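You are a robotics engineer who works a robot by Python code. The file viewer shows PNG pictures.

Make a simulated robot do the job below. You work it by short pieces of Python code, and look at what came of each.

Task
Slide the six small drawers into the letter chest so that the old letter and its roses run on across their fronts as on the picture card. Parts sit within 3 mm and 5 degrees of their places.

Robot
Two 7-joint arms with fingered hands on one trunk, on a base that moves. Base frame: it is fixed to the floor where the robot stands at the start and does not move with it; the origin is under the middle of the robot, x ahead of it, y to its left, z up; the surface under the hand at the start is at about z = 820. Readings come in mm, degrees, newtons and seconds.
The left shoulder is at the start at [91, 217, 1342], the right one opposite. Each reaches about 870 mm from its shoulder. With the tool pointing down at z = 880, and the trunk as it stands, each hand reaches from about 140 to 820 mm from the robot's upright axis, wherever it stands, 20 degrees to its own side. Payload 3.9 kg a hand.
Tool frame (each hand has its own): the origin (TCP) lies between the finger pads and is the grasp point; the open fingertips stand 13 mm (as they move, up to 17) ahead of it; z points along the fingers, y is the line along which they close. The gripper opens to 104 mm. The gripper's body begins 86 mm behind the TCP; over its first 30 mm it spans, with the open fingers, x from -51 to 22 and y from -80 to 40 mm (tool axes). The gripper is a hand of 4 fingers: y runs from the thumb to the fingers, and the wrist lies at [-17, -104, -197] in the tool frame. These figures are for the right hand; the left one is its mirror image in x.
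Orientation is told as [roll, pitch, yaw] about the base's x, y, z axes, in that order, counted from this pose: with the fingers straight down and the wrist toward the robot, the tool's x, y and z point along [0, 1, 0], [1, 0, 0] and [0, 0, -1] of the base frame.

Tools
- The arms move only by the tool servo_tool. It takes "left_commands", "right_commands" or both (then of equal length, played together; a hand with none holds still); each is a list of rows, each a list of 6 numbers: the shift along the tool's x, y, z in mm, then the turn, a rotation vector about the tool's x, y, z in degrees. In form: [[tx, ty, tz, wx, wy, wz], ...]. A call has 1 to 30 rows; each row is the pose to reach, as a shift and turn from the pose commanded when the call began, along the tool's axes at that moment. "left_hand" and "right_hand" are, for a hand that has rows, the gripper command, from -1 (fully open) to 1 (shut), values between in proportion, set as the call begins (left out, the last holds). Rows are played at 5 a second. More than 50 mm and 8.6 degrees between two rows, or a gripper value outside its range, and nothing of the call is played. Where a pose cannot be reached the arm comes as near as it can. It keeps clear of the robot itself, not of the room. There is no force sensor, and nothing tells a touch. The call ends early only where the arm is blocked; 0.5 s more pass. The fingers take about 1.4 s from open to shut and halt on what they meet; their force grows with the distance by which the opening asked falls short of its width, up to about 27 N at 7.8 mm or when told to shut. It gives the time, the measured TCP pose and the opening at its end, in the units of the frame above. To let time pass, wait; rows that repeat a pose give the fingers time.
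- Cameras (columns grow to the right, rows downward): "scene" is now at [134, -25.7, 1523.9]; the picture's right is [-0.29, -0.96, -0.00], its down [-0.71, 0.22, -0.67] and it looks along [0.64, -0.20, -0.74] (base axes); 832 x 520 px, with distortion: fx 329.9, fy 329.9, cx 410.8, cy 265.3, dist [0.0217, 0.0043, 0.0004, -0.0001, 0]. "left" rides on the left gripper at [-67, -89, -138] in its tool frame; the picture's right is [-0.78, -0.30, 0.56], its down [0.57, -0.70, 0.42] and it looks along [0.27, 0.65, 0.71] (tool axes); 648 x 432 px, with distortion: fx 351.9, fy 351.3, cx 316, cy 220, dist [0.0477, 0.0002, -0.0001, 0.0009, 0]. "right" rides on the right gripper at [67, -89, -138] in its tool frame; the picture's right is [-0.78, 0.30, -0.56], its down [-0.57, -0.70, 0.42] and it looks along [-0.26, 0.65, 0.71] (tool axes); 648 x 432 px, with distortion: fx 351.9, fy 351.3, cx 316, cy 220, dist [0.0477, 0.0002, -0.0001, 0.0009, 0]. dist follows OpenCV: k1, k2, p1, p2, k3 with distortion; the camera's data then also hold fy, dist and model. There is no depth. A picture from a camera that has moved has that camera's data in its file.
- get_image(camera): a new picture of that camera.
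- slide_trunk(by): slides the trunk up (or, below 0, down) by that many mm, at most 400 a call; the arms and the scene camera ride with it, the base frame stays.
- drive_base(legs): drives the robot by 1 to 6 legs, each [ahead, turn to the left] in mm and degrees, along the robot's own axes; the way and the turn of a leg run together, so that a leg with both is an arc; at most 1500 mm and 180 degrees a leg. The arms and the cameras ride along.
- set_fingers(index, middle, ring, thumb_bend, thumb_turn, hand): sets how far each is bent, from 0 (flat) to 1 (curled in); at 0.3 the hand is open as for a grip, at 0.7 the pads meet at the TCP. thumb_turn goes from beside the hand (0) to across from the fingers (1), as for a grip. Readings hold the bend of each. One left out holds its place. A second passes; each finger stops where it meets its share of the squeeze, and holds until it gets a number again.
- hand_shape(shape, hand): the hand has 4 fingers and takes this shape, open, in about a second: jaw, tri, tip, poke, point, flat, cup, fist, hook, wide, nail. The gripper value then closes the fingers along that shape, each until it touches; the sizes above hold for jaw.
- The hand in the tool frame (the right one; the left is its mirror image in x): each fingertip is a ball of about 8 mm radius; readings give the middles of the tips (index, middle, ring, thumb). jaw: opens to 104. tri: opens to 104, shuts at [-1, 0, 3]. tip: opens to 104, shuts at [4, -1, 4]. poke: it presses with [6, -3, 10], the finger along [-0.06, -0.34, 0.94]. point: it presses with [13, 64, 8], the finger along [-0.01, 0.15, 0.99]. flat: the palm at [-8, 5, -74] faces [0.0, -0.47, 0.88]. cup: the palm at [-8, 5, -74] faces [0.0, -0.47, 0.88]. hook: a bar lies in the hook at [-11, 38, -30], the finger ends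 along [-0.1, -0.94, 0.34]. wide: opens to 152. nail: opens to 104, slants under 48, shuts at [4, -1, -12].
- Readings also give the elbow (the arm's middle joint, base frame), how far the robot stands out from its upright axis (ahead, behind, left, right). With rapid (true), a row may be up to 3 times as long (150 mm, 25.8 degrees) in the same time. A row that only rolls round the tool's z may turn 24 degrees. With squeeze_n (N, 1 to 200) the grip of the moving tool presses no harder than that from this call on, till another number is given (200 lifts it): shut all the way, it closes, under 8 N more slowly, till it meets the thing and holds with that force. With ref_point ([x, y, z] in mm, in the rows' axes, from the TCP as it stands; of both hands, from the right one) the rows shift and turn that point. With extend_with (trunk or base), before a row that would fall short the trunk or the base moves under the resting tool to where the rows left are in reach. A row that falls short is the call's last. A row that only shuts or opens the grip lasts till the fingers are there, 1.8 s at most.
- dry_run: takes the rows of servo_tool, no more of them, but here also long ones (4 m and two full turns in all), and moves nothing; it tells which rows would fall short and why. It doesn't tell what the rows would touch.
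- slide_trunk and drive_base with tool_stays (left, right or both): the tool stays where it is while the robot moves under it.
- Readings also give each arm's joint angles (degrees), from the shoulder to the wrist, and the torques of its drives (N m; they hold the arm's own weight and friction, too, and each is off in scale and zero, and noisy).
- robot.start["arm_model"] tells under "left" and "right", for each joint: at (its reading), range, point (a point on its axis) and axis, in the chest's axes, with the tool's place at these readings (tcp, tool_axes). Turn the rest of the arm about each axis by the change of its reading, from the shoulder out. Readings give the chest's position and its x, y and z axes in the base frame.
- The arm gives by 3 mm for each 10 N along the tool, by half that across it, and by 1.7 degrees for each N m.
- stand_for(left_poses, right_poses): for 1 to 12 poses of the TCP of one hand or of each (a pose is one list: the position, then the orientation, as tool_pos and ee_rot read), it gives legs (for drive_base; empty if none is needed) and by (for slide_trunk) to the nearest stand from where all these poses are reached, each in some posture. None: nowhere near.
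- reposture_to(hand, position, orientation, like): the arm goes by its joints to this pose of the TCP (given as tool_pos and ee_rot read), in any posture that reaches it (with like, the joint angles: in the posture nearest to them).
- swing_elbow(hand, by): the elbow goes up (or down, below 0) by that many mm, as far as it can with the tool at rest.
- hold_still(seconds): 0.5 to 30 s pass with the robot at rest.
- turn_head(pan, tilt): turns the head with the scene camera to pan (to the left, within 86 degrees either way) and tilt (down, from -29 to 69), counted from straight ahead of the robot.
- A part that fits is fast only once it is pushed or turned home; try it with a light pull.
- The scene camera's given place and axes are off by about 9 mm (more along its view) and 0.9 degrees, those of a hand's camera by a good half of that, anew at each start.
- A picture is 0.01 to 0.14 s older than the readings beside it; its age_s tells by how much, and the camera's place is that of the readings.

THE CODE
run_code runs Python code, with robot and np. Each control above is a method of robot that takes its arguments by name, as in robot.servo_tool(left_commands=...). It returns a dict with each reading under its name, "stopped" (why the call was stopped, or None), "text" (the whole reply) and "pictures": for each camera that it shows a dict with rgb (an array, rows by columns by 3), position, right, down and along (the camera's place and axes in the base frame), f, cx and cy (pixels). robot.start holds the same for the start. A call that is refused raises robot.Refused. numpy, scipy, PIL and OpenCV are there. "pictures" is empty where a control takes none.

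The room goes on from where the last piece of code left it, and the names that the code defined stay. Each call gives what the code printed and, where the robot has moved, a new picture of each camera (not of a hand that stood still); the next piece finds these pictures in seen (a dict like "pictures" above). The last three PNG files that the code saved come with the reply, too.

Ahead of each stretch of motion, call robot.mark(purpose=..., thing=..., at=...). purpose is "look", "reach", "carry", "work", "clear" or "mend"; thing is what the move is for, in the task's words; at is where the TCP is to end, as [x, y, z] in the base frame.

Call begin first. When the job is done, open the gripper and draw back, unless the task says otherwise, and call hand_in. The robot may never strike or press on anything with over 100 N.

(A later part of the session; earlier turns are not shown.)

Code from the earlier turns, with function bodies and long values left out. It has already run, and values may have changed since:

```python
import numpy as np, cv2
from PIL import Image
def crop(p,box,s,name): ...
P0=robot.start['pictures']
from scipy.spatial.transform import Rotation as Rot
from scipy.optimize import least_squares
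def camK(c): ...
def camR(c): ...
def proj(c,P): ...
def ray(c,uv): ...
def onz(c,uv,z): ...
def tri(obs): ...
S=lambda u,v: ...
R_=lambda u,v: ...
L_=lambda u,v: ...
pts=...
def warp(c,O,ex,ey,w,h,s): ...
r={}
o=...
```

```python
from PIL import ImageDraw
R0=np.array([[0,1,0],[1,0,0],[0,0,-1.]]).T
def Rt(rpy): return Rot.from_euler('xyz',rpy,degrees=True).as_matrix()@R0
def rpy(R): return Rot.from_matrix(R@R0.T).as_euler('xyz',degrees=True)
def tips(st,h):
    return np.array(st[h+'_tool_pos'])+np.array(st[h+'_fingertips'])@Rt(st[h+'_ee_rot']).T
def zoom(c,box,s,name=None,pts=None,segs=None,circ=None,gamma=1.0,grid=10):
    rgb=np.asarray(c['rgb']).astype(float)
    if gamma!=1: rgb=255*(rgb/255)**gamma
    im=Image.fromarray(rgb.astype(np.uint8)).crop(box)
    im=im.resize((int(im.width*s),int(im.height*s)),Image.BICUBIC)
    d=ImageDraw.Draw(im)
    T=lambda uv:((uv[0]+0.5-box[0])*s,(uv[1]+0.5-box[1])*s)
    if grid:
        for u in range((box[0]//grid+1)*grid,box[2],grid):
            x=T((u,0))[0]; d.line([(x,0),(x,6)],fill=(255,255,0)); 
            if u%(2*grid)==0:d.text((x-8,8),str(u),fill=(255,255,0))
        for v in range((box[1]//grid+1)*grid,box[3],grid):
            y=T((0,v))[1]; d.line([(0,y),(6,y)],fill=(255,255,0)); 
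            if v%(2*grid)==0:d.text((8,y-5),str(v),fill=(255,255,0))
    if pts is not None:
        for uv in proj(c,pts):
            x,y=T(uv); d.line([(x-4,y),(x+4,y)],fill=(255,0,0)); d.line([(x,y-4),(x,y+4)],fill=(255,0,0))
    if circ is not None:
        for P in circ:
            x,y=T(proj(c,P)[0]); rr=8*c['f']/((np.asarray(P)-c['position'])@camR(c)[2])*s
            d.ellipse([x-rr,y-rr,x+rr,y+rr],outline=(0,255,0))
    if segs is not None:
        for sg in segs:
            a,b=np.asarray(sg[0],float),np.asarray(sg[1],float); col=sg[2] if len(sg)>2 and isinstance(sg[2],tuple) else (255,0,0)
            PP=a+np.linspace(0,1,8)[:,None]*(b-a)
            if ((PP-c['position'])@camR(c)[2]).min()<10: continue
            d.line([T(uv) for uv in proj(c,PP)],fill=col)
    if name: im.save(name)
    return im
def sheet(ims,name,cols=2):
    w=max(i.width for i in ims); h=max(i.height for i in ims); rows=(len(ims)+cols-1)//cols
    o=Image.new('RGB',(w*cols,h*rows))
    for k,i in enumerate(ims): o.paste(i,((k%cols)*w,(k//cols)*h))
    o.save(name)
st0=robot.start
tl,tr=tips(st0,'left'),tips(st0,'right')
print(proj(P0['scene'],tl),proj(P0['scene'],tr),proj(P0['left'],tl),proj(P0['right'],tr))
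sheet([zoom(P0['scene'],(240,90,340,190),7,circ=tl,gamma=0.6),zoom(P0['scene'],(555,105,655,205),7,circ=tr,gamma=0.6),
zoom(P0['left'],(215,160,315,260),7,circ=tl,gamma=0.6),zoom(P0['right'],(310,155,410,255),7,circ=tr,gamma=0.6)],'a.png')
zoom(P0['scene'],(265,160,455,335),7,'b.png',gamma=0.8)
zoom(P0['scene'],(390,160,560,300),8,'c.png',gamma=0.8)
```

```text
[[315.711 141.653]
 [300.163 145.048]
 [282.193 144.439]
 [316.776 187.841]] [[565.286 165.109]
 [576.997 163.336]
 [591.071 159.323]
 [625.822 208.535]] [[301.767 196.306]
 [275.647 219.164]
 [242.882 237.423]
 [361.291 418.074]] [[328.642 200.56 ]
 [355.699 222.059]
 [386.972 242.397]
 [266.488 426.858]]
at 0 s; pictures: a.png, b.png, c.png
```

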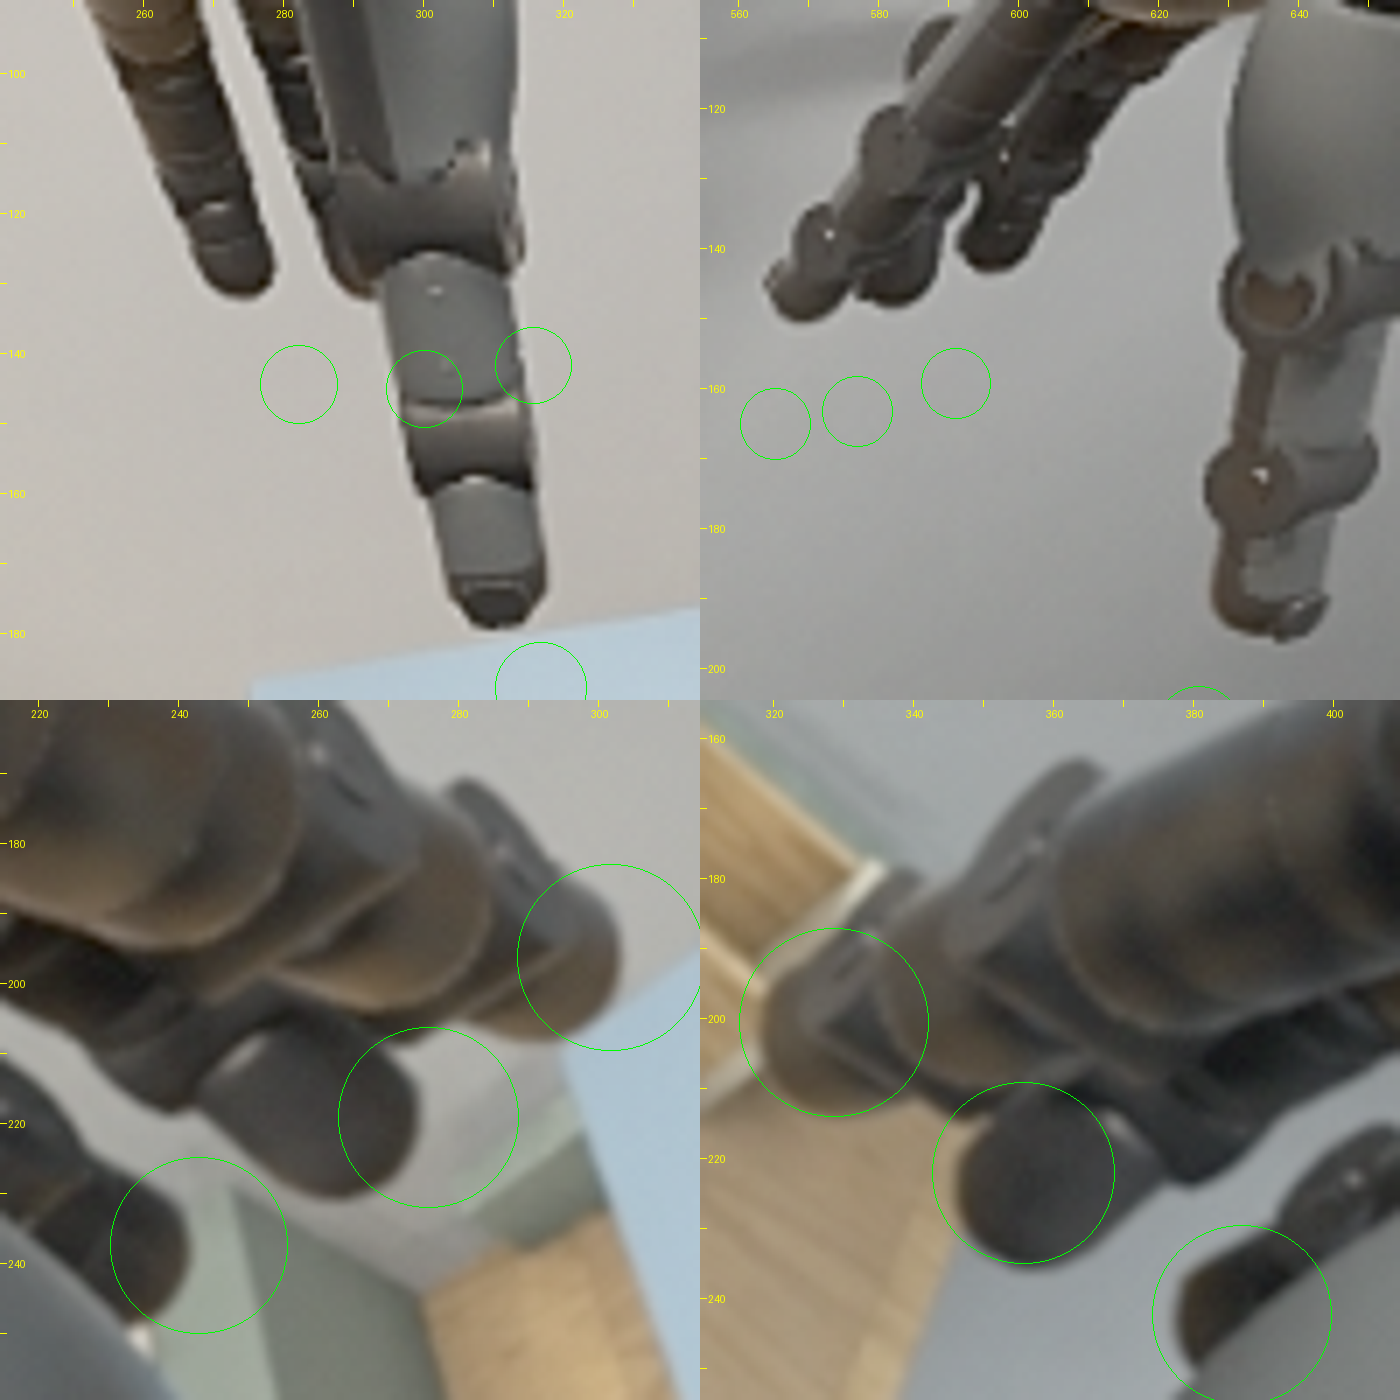

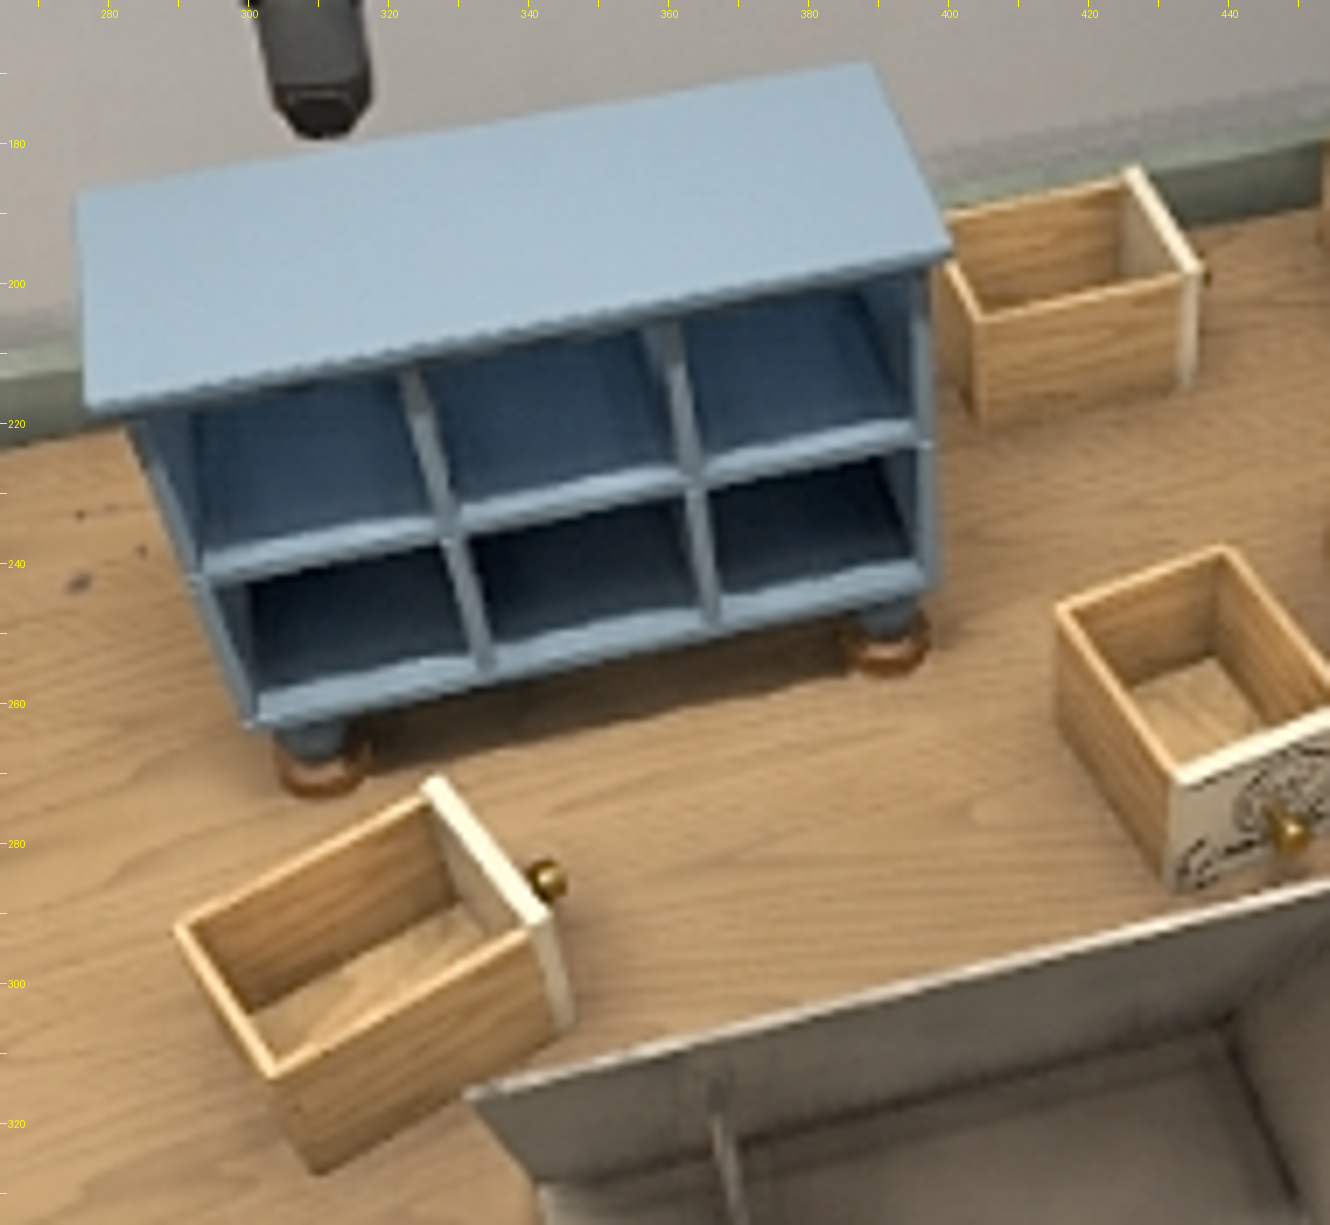

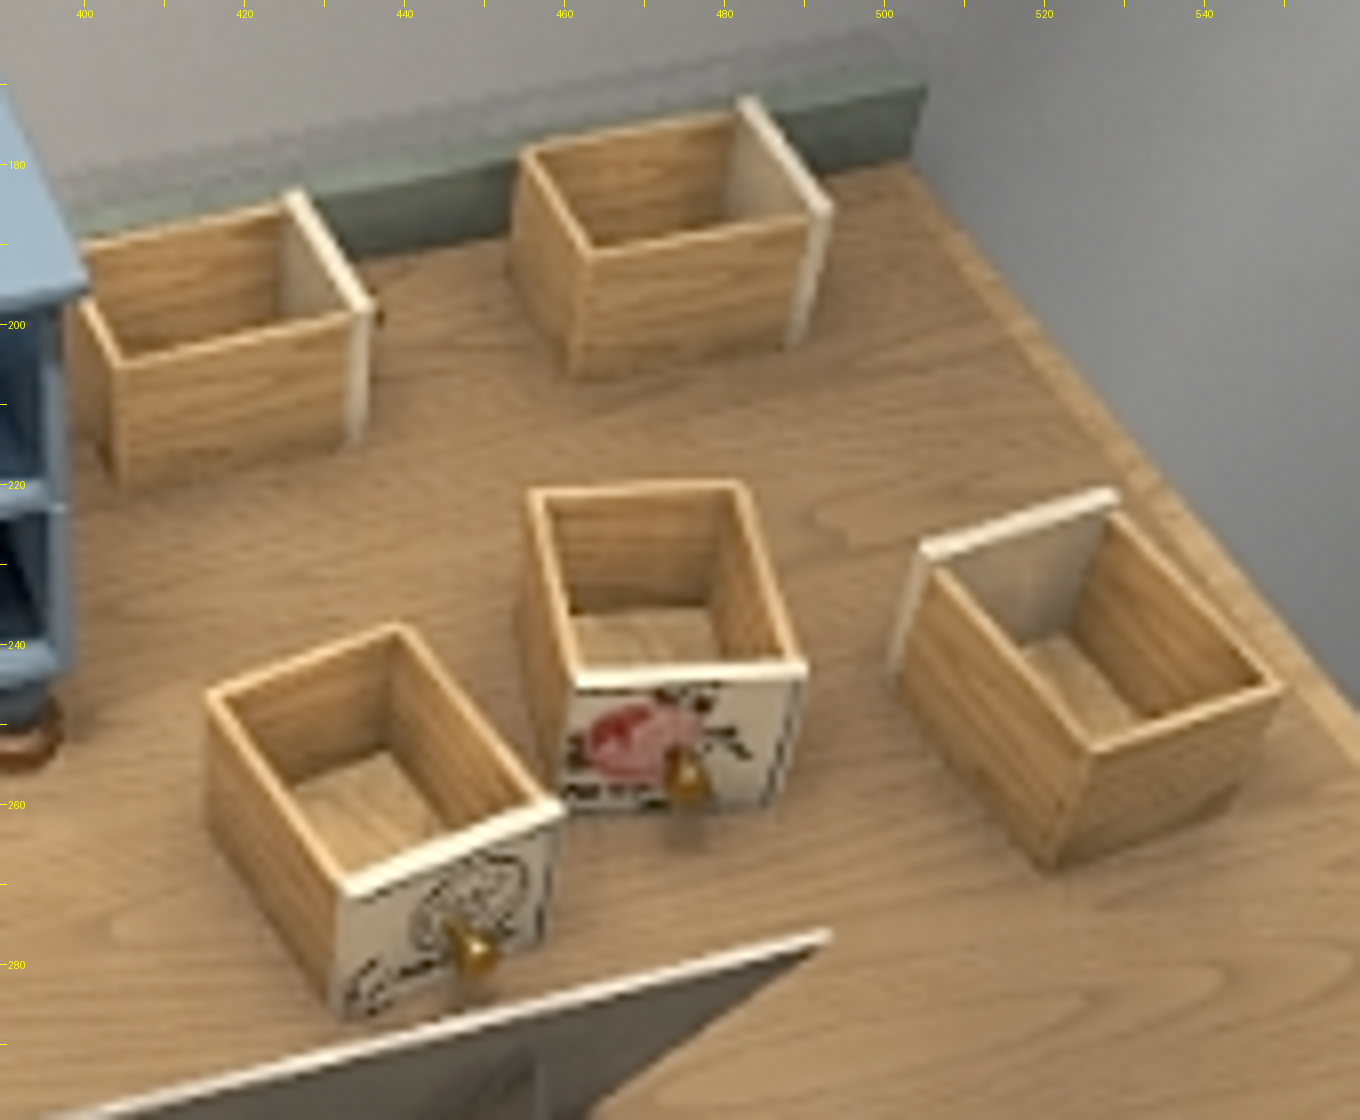

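```python
zoom(r['left'],(285,85,525,400),5,'a.png',gamma=0.8)
zoom(r['left'],(450,0,648,280),5,'b.png',gamma=0.8)
zoom(r['right'],(85,75,345,340),5,'c.png',gamma=0.8)
```

```text
at 0 s; pictures: a.png, b.png, c.png
```

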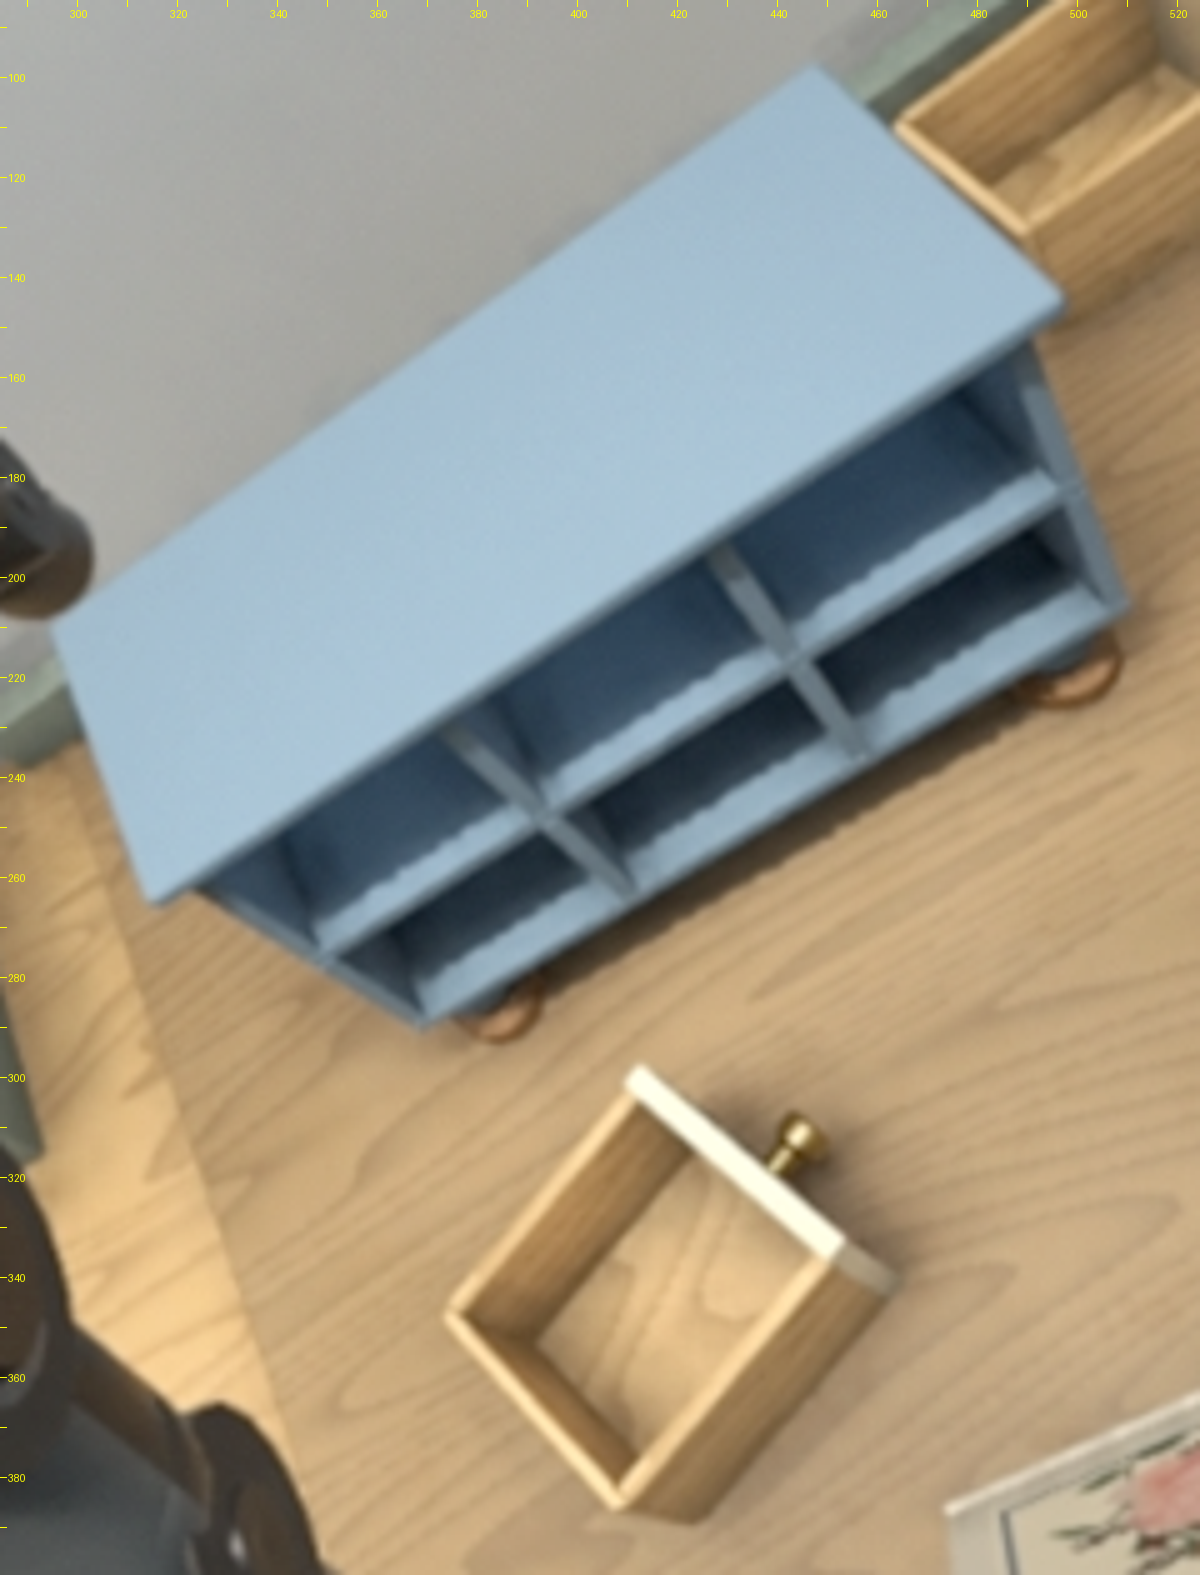

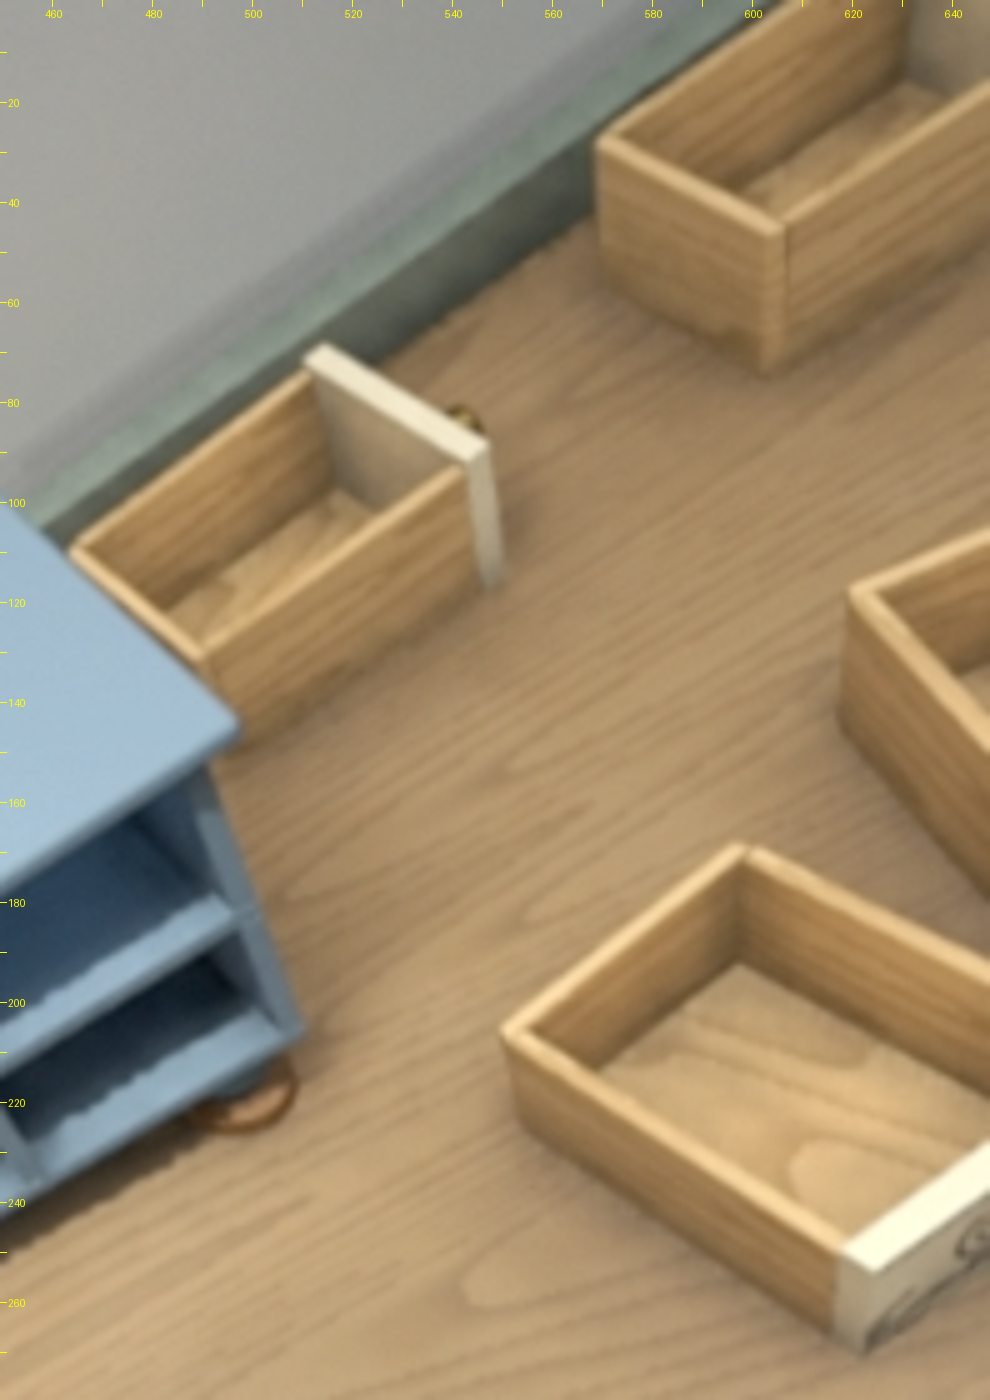

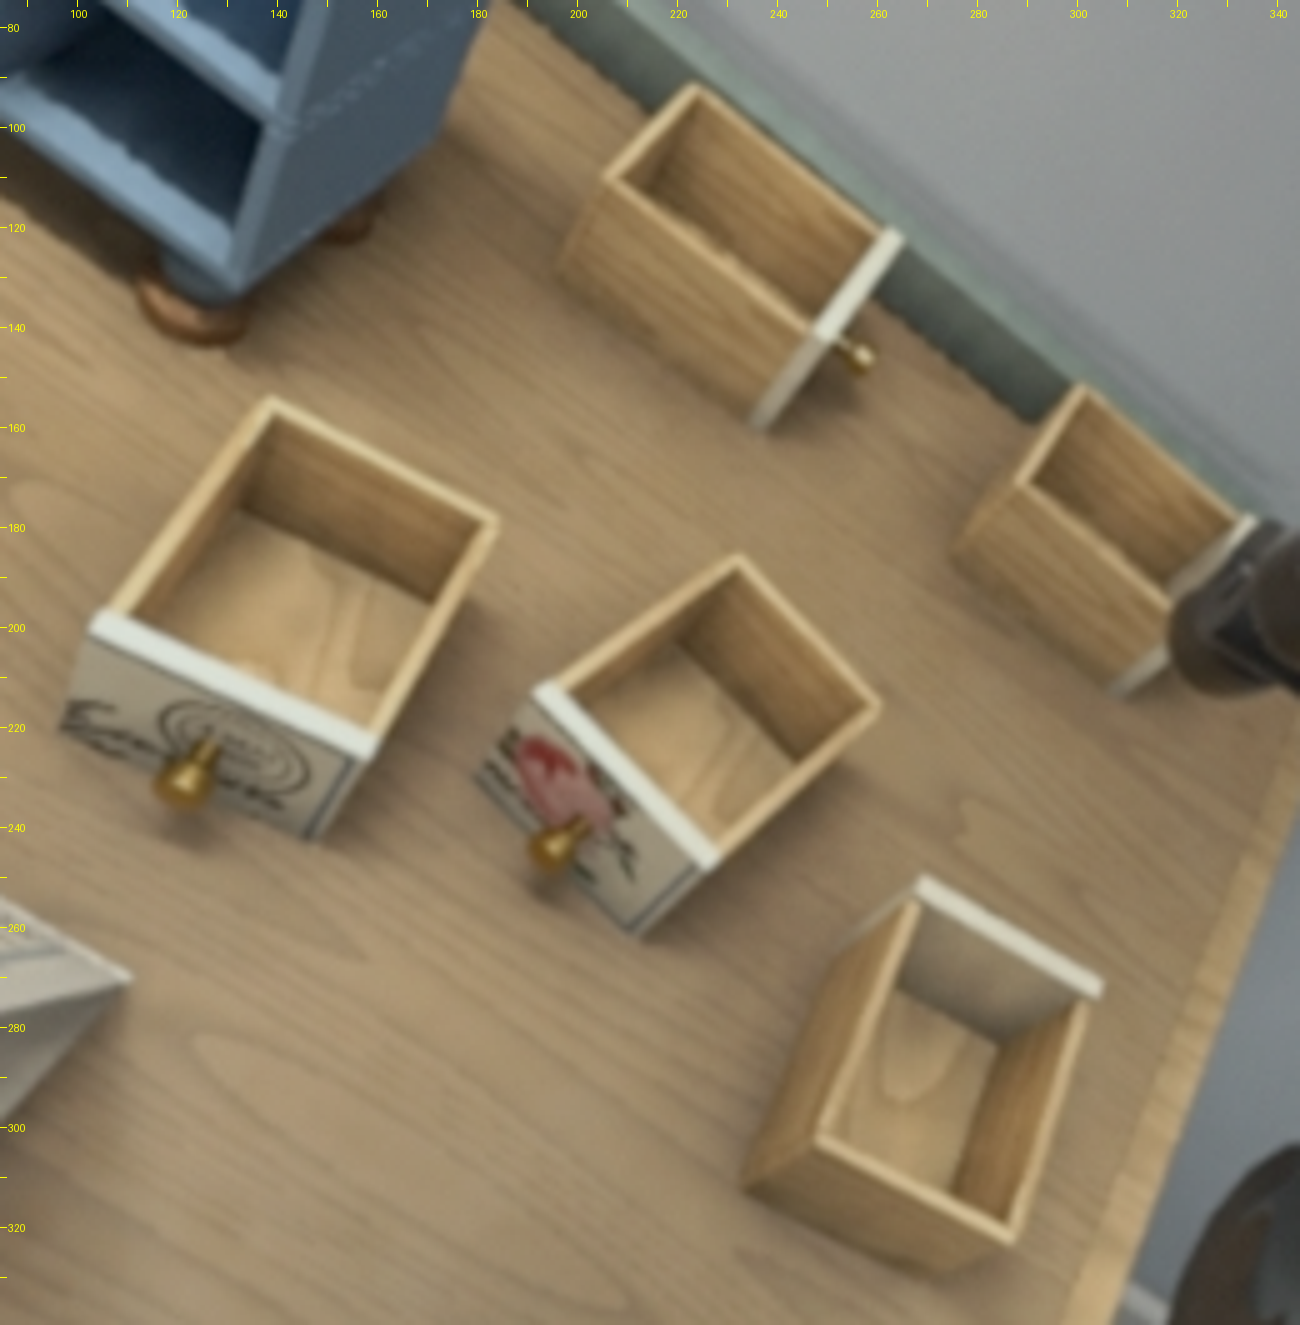

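```python
zoom(r['right'],(0,0,220,160),6,'a.png',gamma=0.7)
sheet([zoom(r['left'],(290,340,400,432),6,circ=tl,gamma=0.6),zoom(r['right'],(230,340,340,432),6,circ=tr,gamma=0.6)],'b.png')
zoom(r['right'],(0,190,330,432),4,'c.png',gamma=0.8)
```

```text
at 0 s; pictures: a.png, b.png, c.png
```

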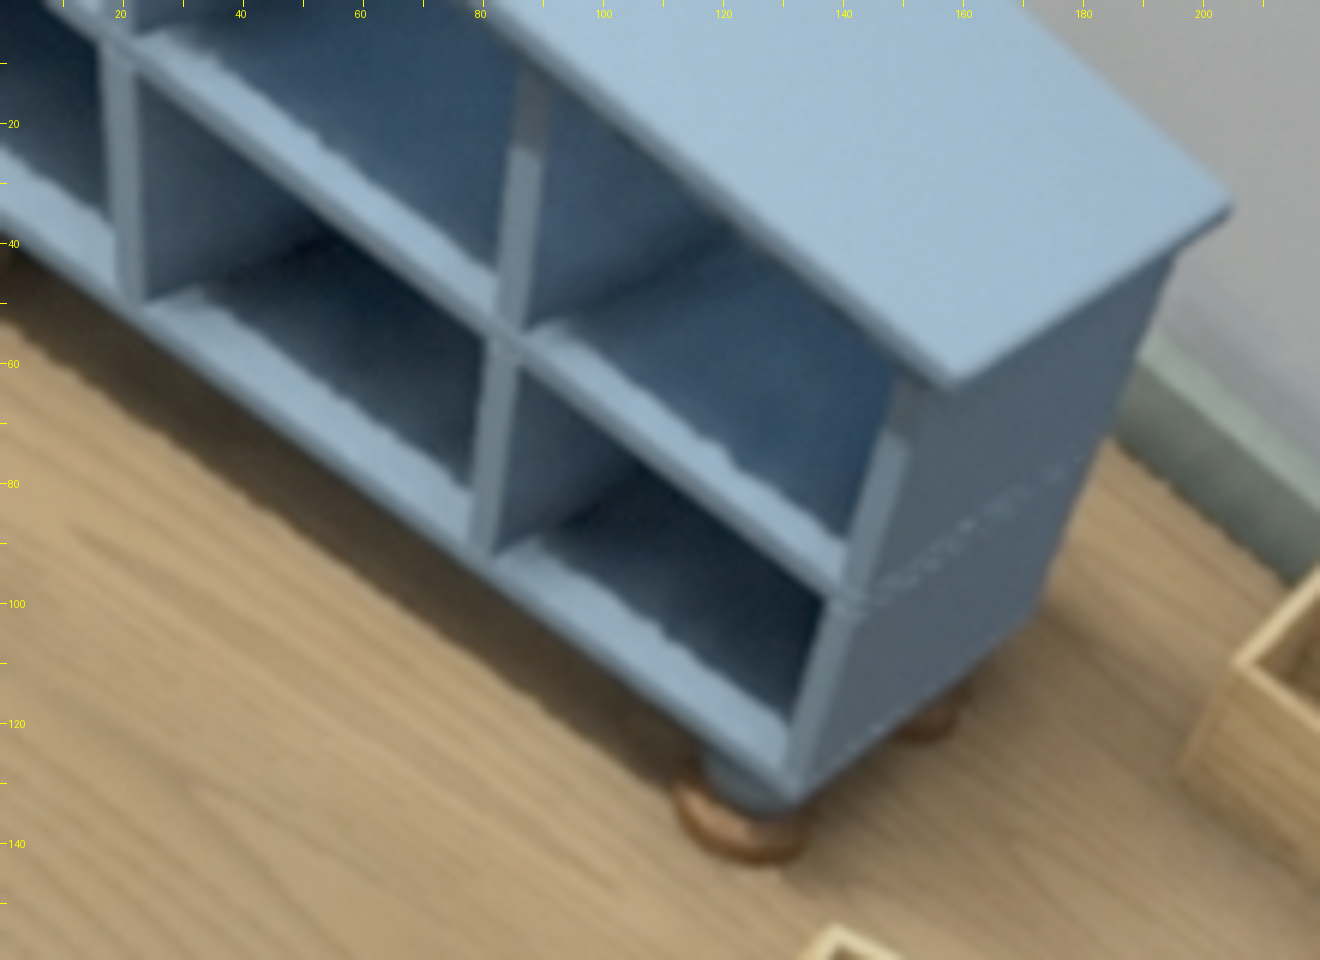

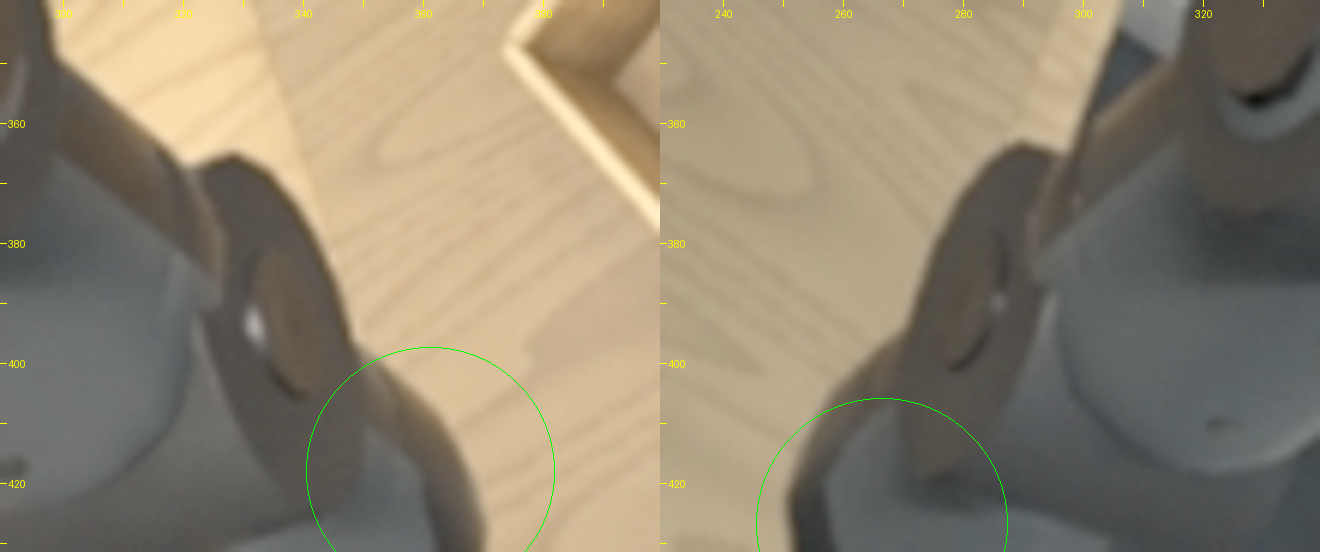

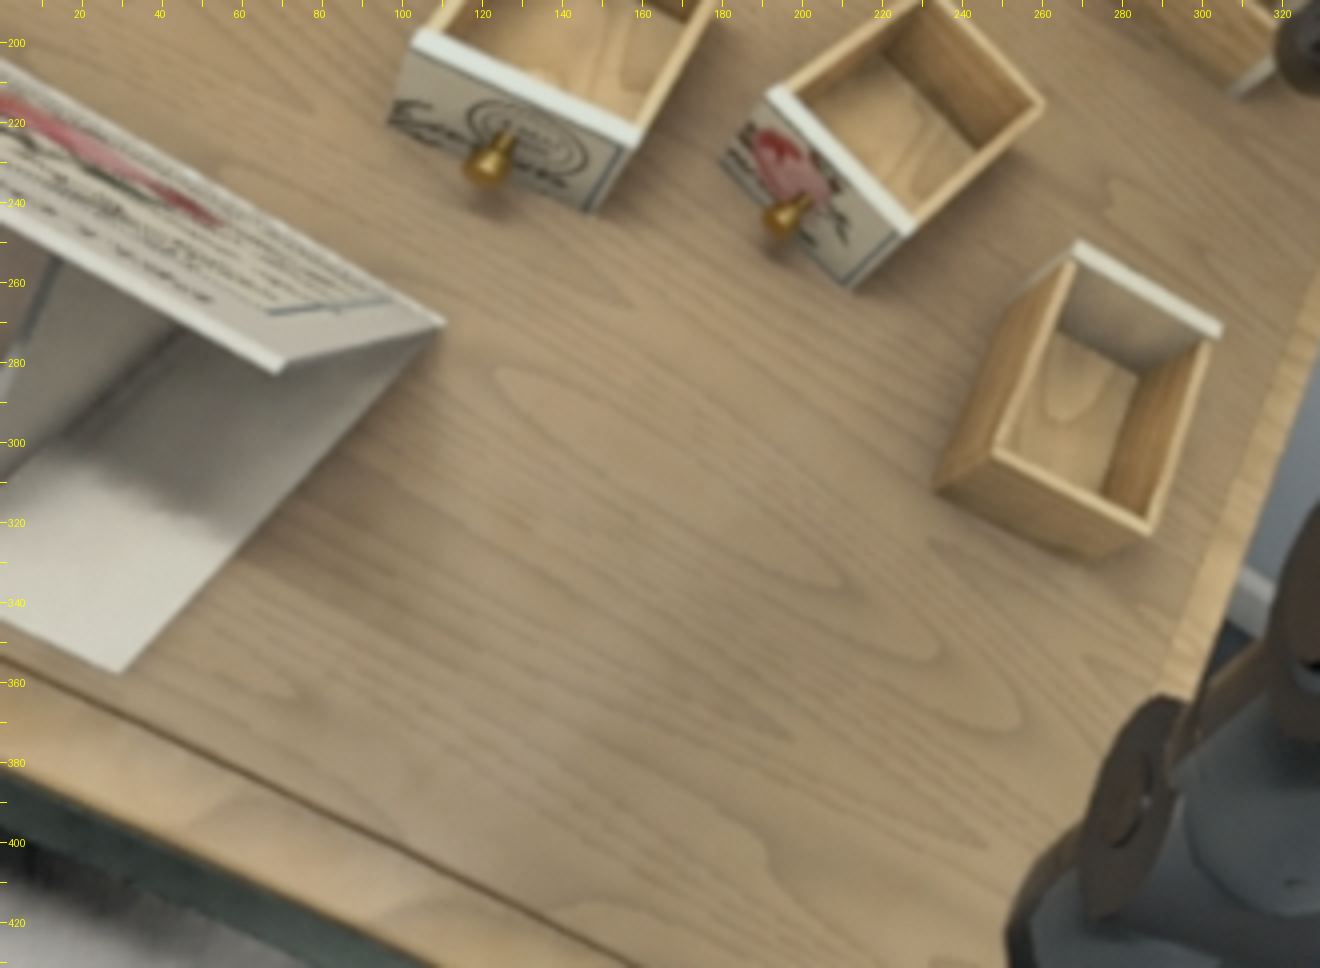

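```python
def Rz(a): a=np.radians(a); return np.array([[np.cos(a),-np.sin(a),0],[np.sin(a),np.cos(a),0],[0,0,1.]])
PAR=dict(zt=825,Wf=82,Hf=68,Tf=8,Wb=78,Hb=62,L=105,
 cx=780,cy=-60,cz=870,cth=0,py=88,pz=75,t=6,of=8,Wt=290,Dt=115,ztop=155,
 kx=570,ky=-150,kth=0,kW=300,kH=200,kB=90,kD=130)
init={'A':(640,-280,5),'B':(690,-390,-20),'C':(760,-530,180),'D':(680,-10,105),'E':(880,-340,90),'F':(890,-500,90)}
for k,(x,y,t) in init.items(): PAR[k+'x']=x;PAR[k+'y']=y;PAR[k+'th']=t
for cam in('scene','left','right'):
    for a in('rx','ry','rz','tx','ty','tz'): PAR[cam+a]=0.
PRI={}
for cam,sr,stt in(('scene',0.9,8),('left',0.5,4),('right',0.5,4)):
    for a in('rx','ry','rz'): PRI[cam+a]=(0,sr)
    for a in('tx','ty','tz'): PRI[cam+a]=(0,stt)
PRI['t']=(6,1);PRI['Tf']=(8,1);PRI['zt']=(823,8)
def fix(c,cam,p=None):
    p=p or PAR
    Rc=camR(c); dR=Rot.from_rotvec(np.radians([p[cam+'rx'],p[cam+'ry'],p[cam+'rz']])).as_matrix()
    R2=dR.T@Rc
    o=dict(c); o['position']=np.asarray(c['position'])+Rc.T@np.array([p[cam+'tx'],p[cam+'ty'],p[cam+'tz']])
    o['right'],o['down'],o['along']=R2; return o
def dloc(n,p):
    u={'f':0,'g':p['Tf'],'b':p['L']}[n[0]]
    W=p['Wb'] if n[0]=='b' else p['Wf']; H=p['Hb'] if n[0]=='b' else p['Hf']
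    return np.array([u,W/2*(1 if n[2]=='L' else -1),H if n[1]=='T' else 0])
def cloc(n,p):
    s=1 if n[-1]=='L' else -1
    if n[:4]=='topF': return np.array([-p['of'],s*p['Wt']/2,p['ztop']])
    if n[:4]=='topB': return np.array([p['Dt'],s*p['Wt']/2,p['ztop']])
    if n[:5]=='cross': return np.array([0,s*p['py']/2,p['pz']-p['t']/2])
    if n[:4]=='botF': return np.array([0,s*(1.5*p['py']+p['t']/2),-p['t']])
def wpt(o,n,p):
    if o=='chest': return np.array([p['cx'],p['cy'],p['cz']])+Rz(p['cth'])@cloc(n,p)
    if o=='card':
        s=1 if n[-1]=='L' else -1
        l={'T':(-p['kB'],s*p['kW']/2,p['kH']),'B':(0,s*p['kW']/2,2),'N':(-p['kD'],s*p['kW']/2,2)}[n[0]]
        return np.array([p['kx'],p['ky'],p['zt']])+Rz(p['kth'])@np.array(l)
    if o=='fixed': return np.asarray(n)
    if o=='free': return np.array([p[n+'_x'],p[n+'_y'],p[n+'_z']])
    return np.array([p[o+'x'],p[o+'y'],p['zt']])+Rz(p[o+'th'])@dloc(n,p)
VIEWS={'s0':('scene',P0['scene']),'l0':('left',r['left']),'r0':('right',r['right'])}
OBS=[]
def add(view,box,s,o,sig=0.5,**kw):
    for n,(u,v) in kw.items(): OBS.append((view,o,n,np.array([box[0]+u/s-0.5,box[1]+v/s-0.5]),sig))
b=(265,160)
add('s0',b,7,'chest',topBL=(75,192),topBR=(870,61),topFR=(952,246),topFL=(86,408),crossL=(451,528),crossR=(693,475),botFL=(246,729),botFR=(940,587))
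add('s0',b,7,'D',fTR=(439,775),fTL=(551,914),fBL=(576,1022),bTR=(174,930),bTL=(271,1079),bBL=(317,1177))
add('s0',b,7,'E',bTL=(980,322),fTR=(1138,167),fTL=(1204,266),fBL=(1193,386))
b=(390,160)
add('s0',b,8,'A',bTL=(205,695),bTR=(404,623),fTL=(345,898),fTR=(566,812),fBL=(340,1020))
add('s0',b,8,'B',bTL=(527,489),bTR=(743,480),fTL=(576,688),fTR=(808,673),fBR=(782,805))
add('s0',b,8,'C',fTR=(919,543),fTL=(1113,487),bTR=(1094,754),bTL=(1284,686),bBR=(1050,871))
add('s0',b,8,'F',bTR=(520,150),bTL=(589,259),bBL=(574,380),fTR=(753,96),fTL=(833,208),fBL=(802,347))
b=(285,85)
add('l0',b,5,'chest',topBR=(815,63),topFR=(1065,297),topFL=(150,902),topBL=(50,625),crossL=(543,818),crossR=(794,660),botFL=(420,1031),botFR=(1130,607))
add('l0',b,5,'D',fTR=(640,1064),fTL=(846,1243),fBL=(902,1280),bTR=(443,1316),bTL=(619,1510),bBL=(700,1524))
add('l0',b,5,'card',1.0,BL=(945,1507))
b=(450,0)
add('l0',b,5,'E',bTR=(69,550),fTR=(324,343),fTL=(490,443),fBL=(503,582))
add('l0',b,5,'F',bTR=(595,143),bTL=(783,234),bBL=(768,376))
add('l0',b,5,'B',bTL=(848,592),bBL=(837,715))
add('l0',b,5,'A',bTL=(500,1030),bTR=(743,842),fTL=(874,1272),fBL=(862,1352))
b=(85,75)
add('r0',b,5,'E',bTR=(695,83),bTL=(603,178),fTR=(905,237),fTL=(833,342),fBL=(764,434))
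add('r0',b,5,'F',bTR=(1083,382),bTL=(1014,483),bBL=(950,550),fBL=(1123,698))
add('r0',b,5,'A',bTL=(269,396),bTR=(501,519),fTL=(88,629),fTR=(371,759),fBL=(58,729),fBR=(315,843))
add('r0',b,5,'B',bTL=(738,553),bTR=(882,705),fTL=(531,693),fTR=(708,871),fBR=(636,938),fBL=(473,773))
add('r0',b,5,'C',fTR=(922,874),fTL=(1105,985),bTR=(814,1141),bTL=(1014,1245),bBR=(742,1187))
add('r0',(0,0),6,'chest',topFR=(953,375),topBR=(1232,202),crossR=(506,340),crossL=(118,50),botFR=(797,807))
add('r0',(0,190),4,'card',1.0,TR=(280,370),BR=(446,321),NR=(120,674))
add('s0',(250,140),4,'card',1.0,TR=(974,548),TL=(328,705),NR=(939,815),NL=(404,965))
nomR=np.array([[11.6,59.2,2.6],[-11,59.7,4.1],[-34.9,59.6,0.3],[0.3,-60.2,1.2]]); nomL=nomR*[-1,1,1]
tl=np.array(st0['left_tool_pos'])+nomL@Rt(st0['left_ee_rot']).T; tr=np.array(st0['right_tool_pos'])+nomR@Rt(st0['right_ee_rot']).T
def addf(view,box,s,P,uv,sig): OBS.append((view,'fixed',tuple(P),np.array([box[0]+uv[0]/s-0.5,box[1]+uv[1]/s-0.5]),sig))
for P,uv in((tl[2],(238,263)),(tl[1],(362,263)),(tl[3],(499,586))): addf('s0',(240,90),7,P,uv,1.2)
for P,uv in zip(tr,((105,287),(193,272),(294,237),(562,592))): addf('s0',(555,105),7,P,uv,1.2)
for P,uv in zip(tl,((548,262),(340,420),(115,550))): addf('l0',(215,160),7,P,uv,2)
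for P,uv in zip(tr,((138,337),(335,492),(553,610))): addf('r0',(310,155),7,P,uv,2)
def solve(free=None,verbose=True,extra=None):
    keys=list(free or PAR.keys())
    def res(x,det=False):
        p=dict(PAR); p.update(zip(keys,x)); out=[]; D=[]
        byv={}
        for ob in OBS: byv.setdefault(ob[0],[]).append(ob)
        for v,obs in byv.items():
            c=fix(VIEWS[v][1],VIEWS[v][0],p)
            e=proj(c,[wpt(o,n,p) for _,o,n,_,_ in obs])-np.array([ob[3] for ob in obs])
            out.append((e/np.array([ob[4] for ob in obs])[:,None]).ravel())
            if det: D+=[(v,ob[1],ob[2],ee) for ob,ee in zip(obs,e)]
        out.append(np.array([(p[k]-m)/s for k,(m,s) in PRI.items()]))
        if extra: out.append(extra(p))
        return D if det else np.concatenate(out)
    so=least_squares(res,[PAR[k] for k in keys],loss='soft_l1',f_scale=2)
    sd=np.sqrt(np.diag(np.linalg.pinv(so.jac.T@so.jac)))
    PAR.update(zip(keys,so.x))
    if verbose:
        print('rms',np.sqrt(np.mean(so.fun**2)))
        print(', '.join(f'{k}={PAR[k]:.2f}±{s:.2f}' for k,s in zip(keys,sd)))
        for d in res(so.x,True):
            if np.abs(d[3]).max()>1.2: print(d)
solve()
```

```text
rms 0.7062231563280245
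zt=837.08±3.95, Wf=75.77±0.57, Hf=62.91±0.67, Tf=8.00±1.00, Wb=73.19±0.57, Hb=58.64±0.63, L=97.80±0.64, cx=743.58±3.19, cy=-52.85±1.11, cz=884.52±4.01, cth=-1.83±0.22, py=83.99±0.61, pz=74.27±1.15, t=6.01±0.89, of=5.82±1.05, Wt=272.25±1.62, Dt=104.91±1.10, ztop=155.54±1.93, kx=556.66±2.41, ky=-137.87±0.92, kth=-1.70±0.31, kW=298.72±1.90, kH=190.35±3.49, kB=90.90±1.98, kD=128.89±1.57, Ax=609.40±2.55, Ay=-264.14±1.06, Ath=8.39±0.27, Bx=653.14±2.94, By=-361.93±1.52, Bth=-14.22±0.33, Cx=689.24±3.29, Cy=-498.73±2.28, Cth=184.16±0.38, Dx=652.29±2.64, Dy=0.04±1.25, Dth=109.28±0.34, Ex=901.59±4.48, Ey=-333.27±1.68, Eth=90.45±0.40, Fx=901.59±4.74, Fy=-522.13±2.58, Fth=87.55±0.47, scenerx=-1.64±0.16, scenery=0.52±0.19, scenerz=1.03±0.14, scenetx=-4.62±2.21, scenety=4.19±1.60, scenetz=18.67±1.25, leftrx=-0.19±0.18, leftry=0.66±0.19, leftrz=0.52±0.15, lefttx=3.26±1.10, leftty=-0.66±0.92, lefttz=6.39±1.82, rightrx=0.07±0.19, rightry=0.01±0.18, rightrz=0.05±0.14, righttx=-0.50±1.12, rightty=-0.65±1.04, righttz=-4.12±1.81
('s0', 'fixed', (np.float64(496.09999999999997), np.float64(-15.402093937113063), np.float64(1286.9005254262138)), array([-0.241, -1.491]))
('l0', 'D', 'bBL', array([-1.405,  0.666]))
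('l0', 'E', 'fBL', array([ 0.484, -1.922]))
('l0', 'fixed', (np.float64(615.5), np.float64(-26.704520185945473), np.float64(1285.5202497690698)), array([-1.187, -1.204]))
('l0', 'fixed', (np.float64(616.0), np.float64(-4.107172600254017), np.float64(1283.9808076326306)), array([ 1.499, -0.807]))
('r0', 'fixed', (np.float64(510.5), np.float64(-416.1), np.float64(1241.7)), array([-1.805, -0.976]))
at 0 s; pictures: none, as the robot has not moved
```

```python
AM=robot.start['arm_model']
def fk(h,q,full=False):
    m=AM[h]; R=np.eye(3); t=np.zeros(3); pts=[]; axs=[]
    for i in range(7):
        a=np.array(m['axis'][i]); a=a/np.linalg.norm(a); p=np.array(m['point'][i])
        pts.append(R@p+t); axs.append(R@a)
        Ri=Rot.from_rotvec(a*np.radians(q[i]-m['at'][i])).as_matrix()
        t=R@(p-Ri@p)+t; R=R@Ri
    P=R@np.array(m['tcp'])+t; RR=R@np.array(m['tool_axes']).T
    return (P,RR,np.array(pts),np.array(axs)) if full else (P,RR)
for h in('left','right'):
    P,RR,pts,axs=fk(h,AM[h]['at'],True)
    print(h,P,[round(np.linalg.norm(pts[i]-pts[j]),1) for i,j in((1,3),(3,5),(5,6))])
def ik(h,Pc,Rc,q0,iters=60,mid=0.02):
    lo,hi=np.array(AM[h]['range']).T; q=np.array(q0,float); cen=(lo+hi)/2; hw=(hi-lo)/2
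    for it in range(iters):
        P,RR,pts,axs=fk(h,q,True)
        e=np.r_[Pc-P,Rot.from_matrix(Rc@RR.T).as_rotvec()*200]
        J=np.vstack([np.cross(axs,P-pts).T,axs.T*200])
        Jp=J.T@np.linalg.inv(J@J.T+100*np.eye(6))
        g=-((q-cen)/hw)**5*mid*5
        dq=Jp@e+(np.eye(7)-Jp@J)@g
        dq=np.degrees(dq); mx=np.abs(dq).max()
        if mx>15:dq*=15/mx
        q=np.clip(q+dq,lo,hi)
        if np.linalg.norm(e)<0.2 and mx<0.05:break
    P,RR=fk(h,q); e=np.r_[Pc-P,Rot.from_matrix(Rc@RR.T).as_rotvec()*200]
    return q,np.linalg.norm(e),np.minimum(q-lo,hi-q).min()
cs=fix(P0['scene'],'scene')
for z in(150,250,350): print('base',z,onz(cs,(435,506),z),onz(cs,(403,519),z),onz(cs,(464,519),z))
zt=PAR['zt']
for n,uv in dict(boardNL=(255.5,413.5),boardNR=(605,314),boardFR=(502,180.5),boardFL=(256,226),tableNR=(618,320),railL=(246,214),railR=(505,170)).items(): print(n,onz(cs,uv,zt),onz(cs,uv,zt+30))
print('floor',onz(cs,(521,418),0),onz(cs,(624,306),0),onz(cs,(580,276),0),onz(cs,(637,260),0),onz(cs,(753,430),0))
cl=fix(r['left'],'left'); cr=fix(r['right'],'right')
TL,TR,BL=[wpt('card',n,PAR) for n in('TL','TR','BL')]
ex=(TL-TR)/np.linalg.norm(TL-TR); ey=(BL-TL)/np.linalg.norm(BL-TL)
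Image.fromarray(np.vstack([warp(cl,TR,ex,ey,300,210,3),warp(cr,TR+[2,0,1],ex,ey,300,210,3)])).save('a.png')
def frontimg(c,o,s=6):
    O=wpt(o,'fTL',PAR); ex=(wpt(o,'fTR',PAR)-O)/PAR['Wf']; return Image.fromarray(warp(c,O-4*ex+[0,0,4],ex,[0,0,-1],84,71,s))
sheet([frontimg(cs,'A'),frontimg(cs,'B'),frontimg(cr,'A'),frontimg(cr,'B')],'b.png')
```

```text
left [555.4 -14.  -34.1] [np.float64(290.7), np.float64(342.7), np.float64(55.0)]
right [ 450.9 -404.8  -75.9] [np.float64(290.7), np.float64(352.1), np.float64(55.0)]
base 150 [ 229.941 -128.801  150.   ] [230.882 -18.386 150.   ] [ 170.016 -206.106  150.   ]
base 250 [ 223.637 -121.082  250.   ] [224.508 -18.801 250.   ] [ 168.127 -192.691  250.   ]
base 350 [ 217.332 -113.362  350.   ] [218.134 -19.217 350.   ] [ 166.238 -179.276  350.   ]
boardNL [428.131 200.951 837.081] [415.429 190.88  867.081]
boardNR [ 404.316 -584.844  837.081] [ 392.679 -559.739  867.081]
boardFR [ 954.435 -611.388  837.081] [ 918.173 -585.095  867.081]
boardFL [981.209 190.297 837.081] [943.748 180.703 867.081]
tableNR [ 381.755 -602.021  837.081] [ 371.129 -576.147  867.081]
railL [1047.221  218.031  837.081] [1006.805  207.195  867.081]
railR [1006.742 -651.084  837.081] [ 968.138 -623.014  867.081]
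floor [ 407.732 -597.559    0.   ] [  739.9   -1414.375     0.   ] [  987.08  -1322.672     0.   ] [  986.234 -1718.995     0.   ] [   88.551 -1472.701     0.   ]
at 0 s; pictures: a.png, b.png
```

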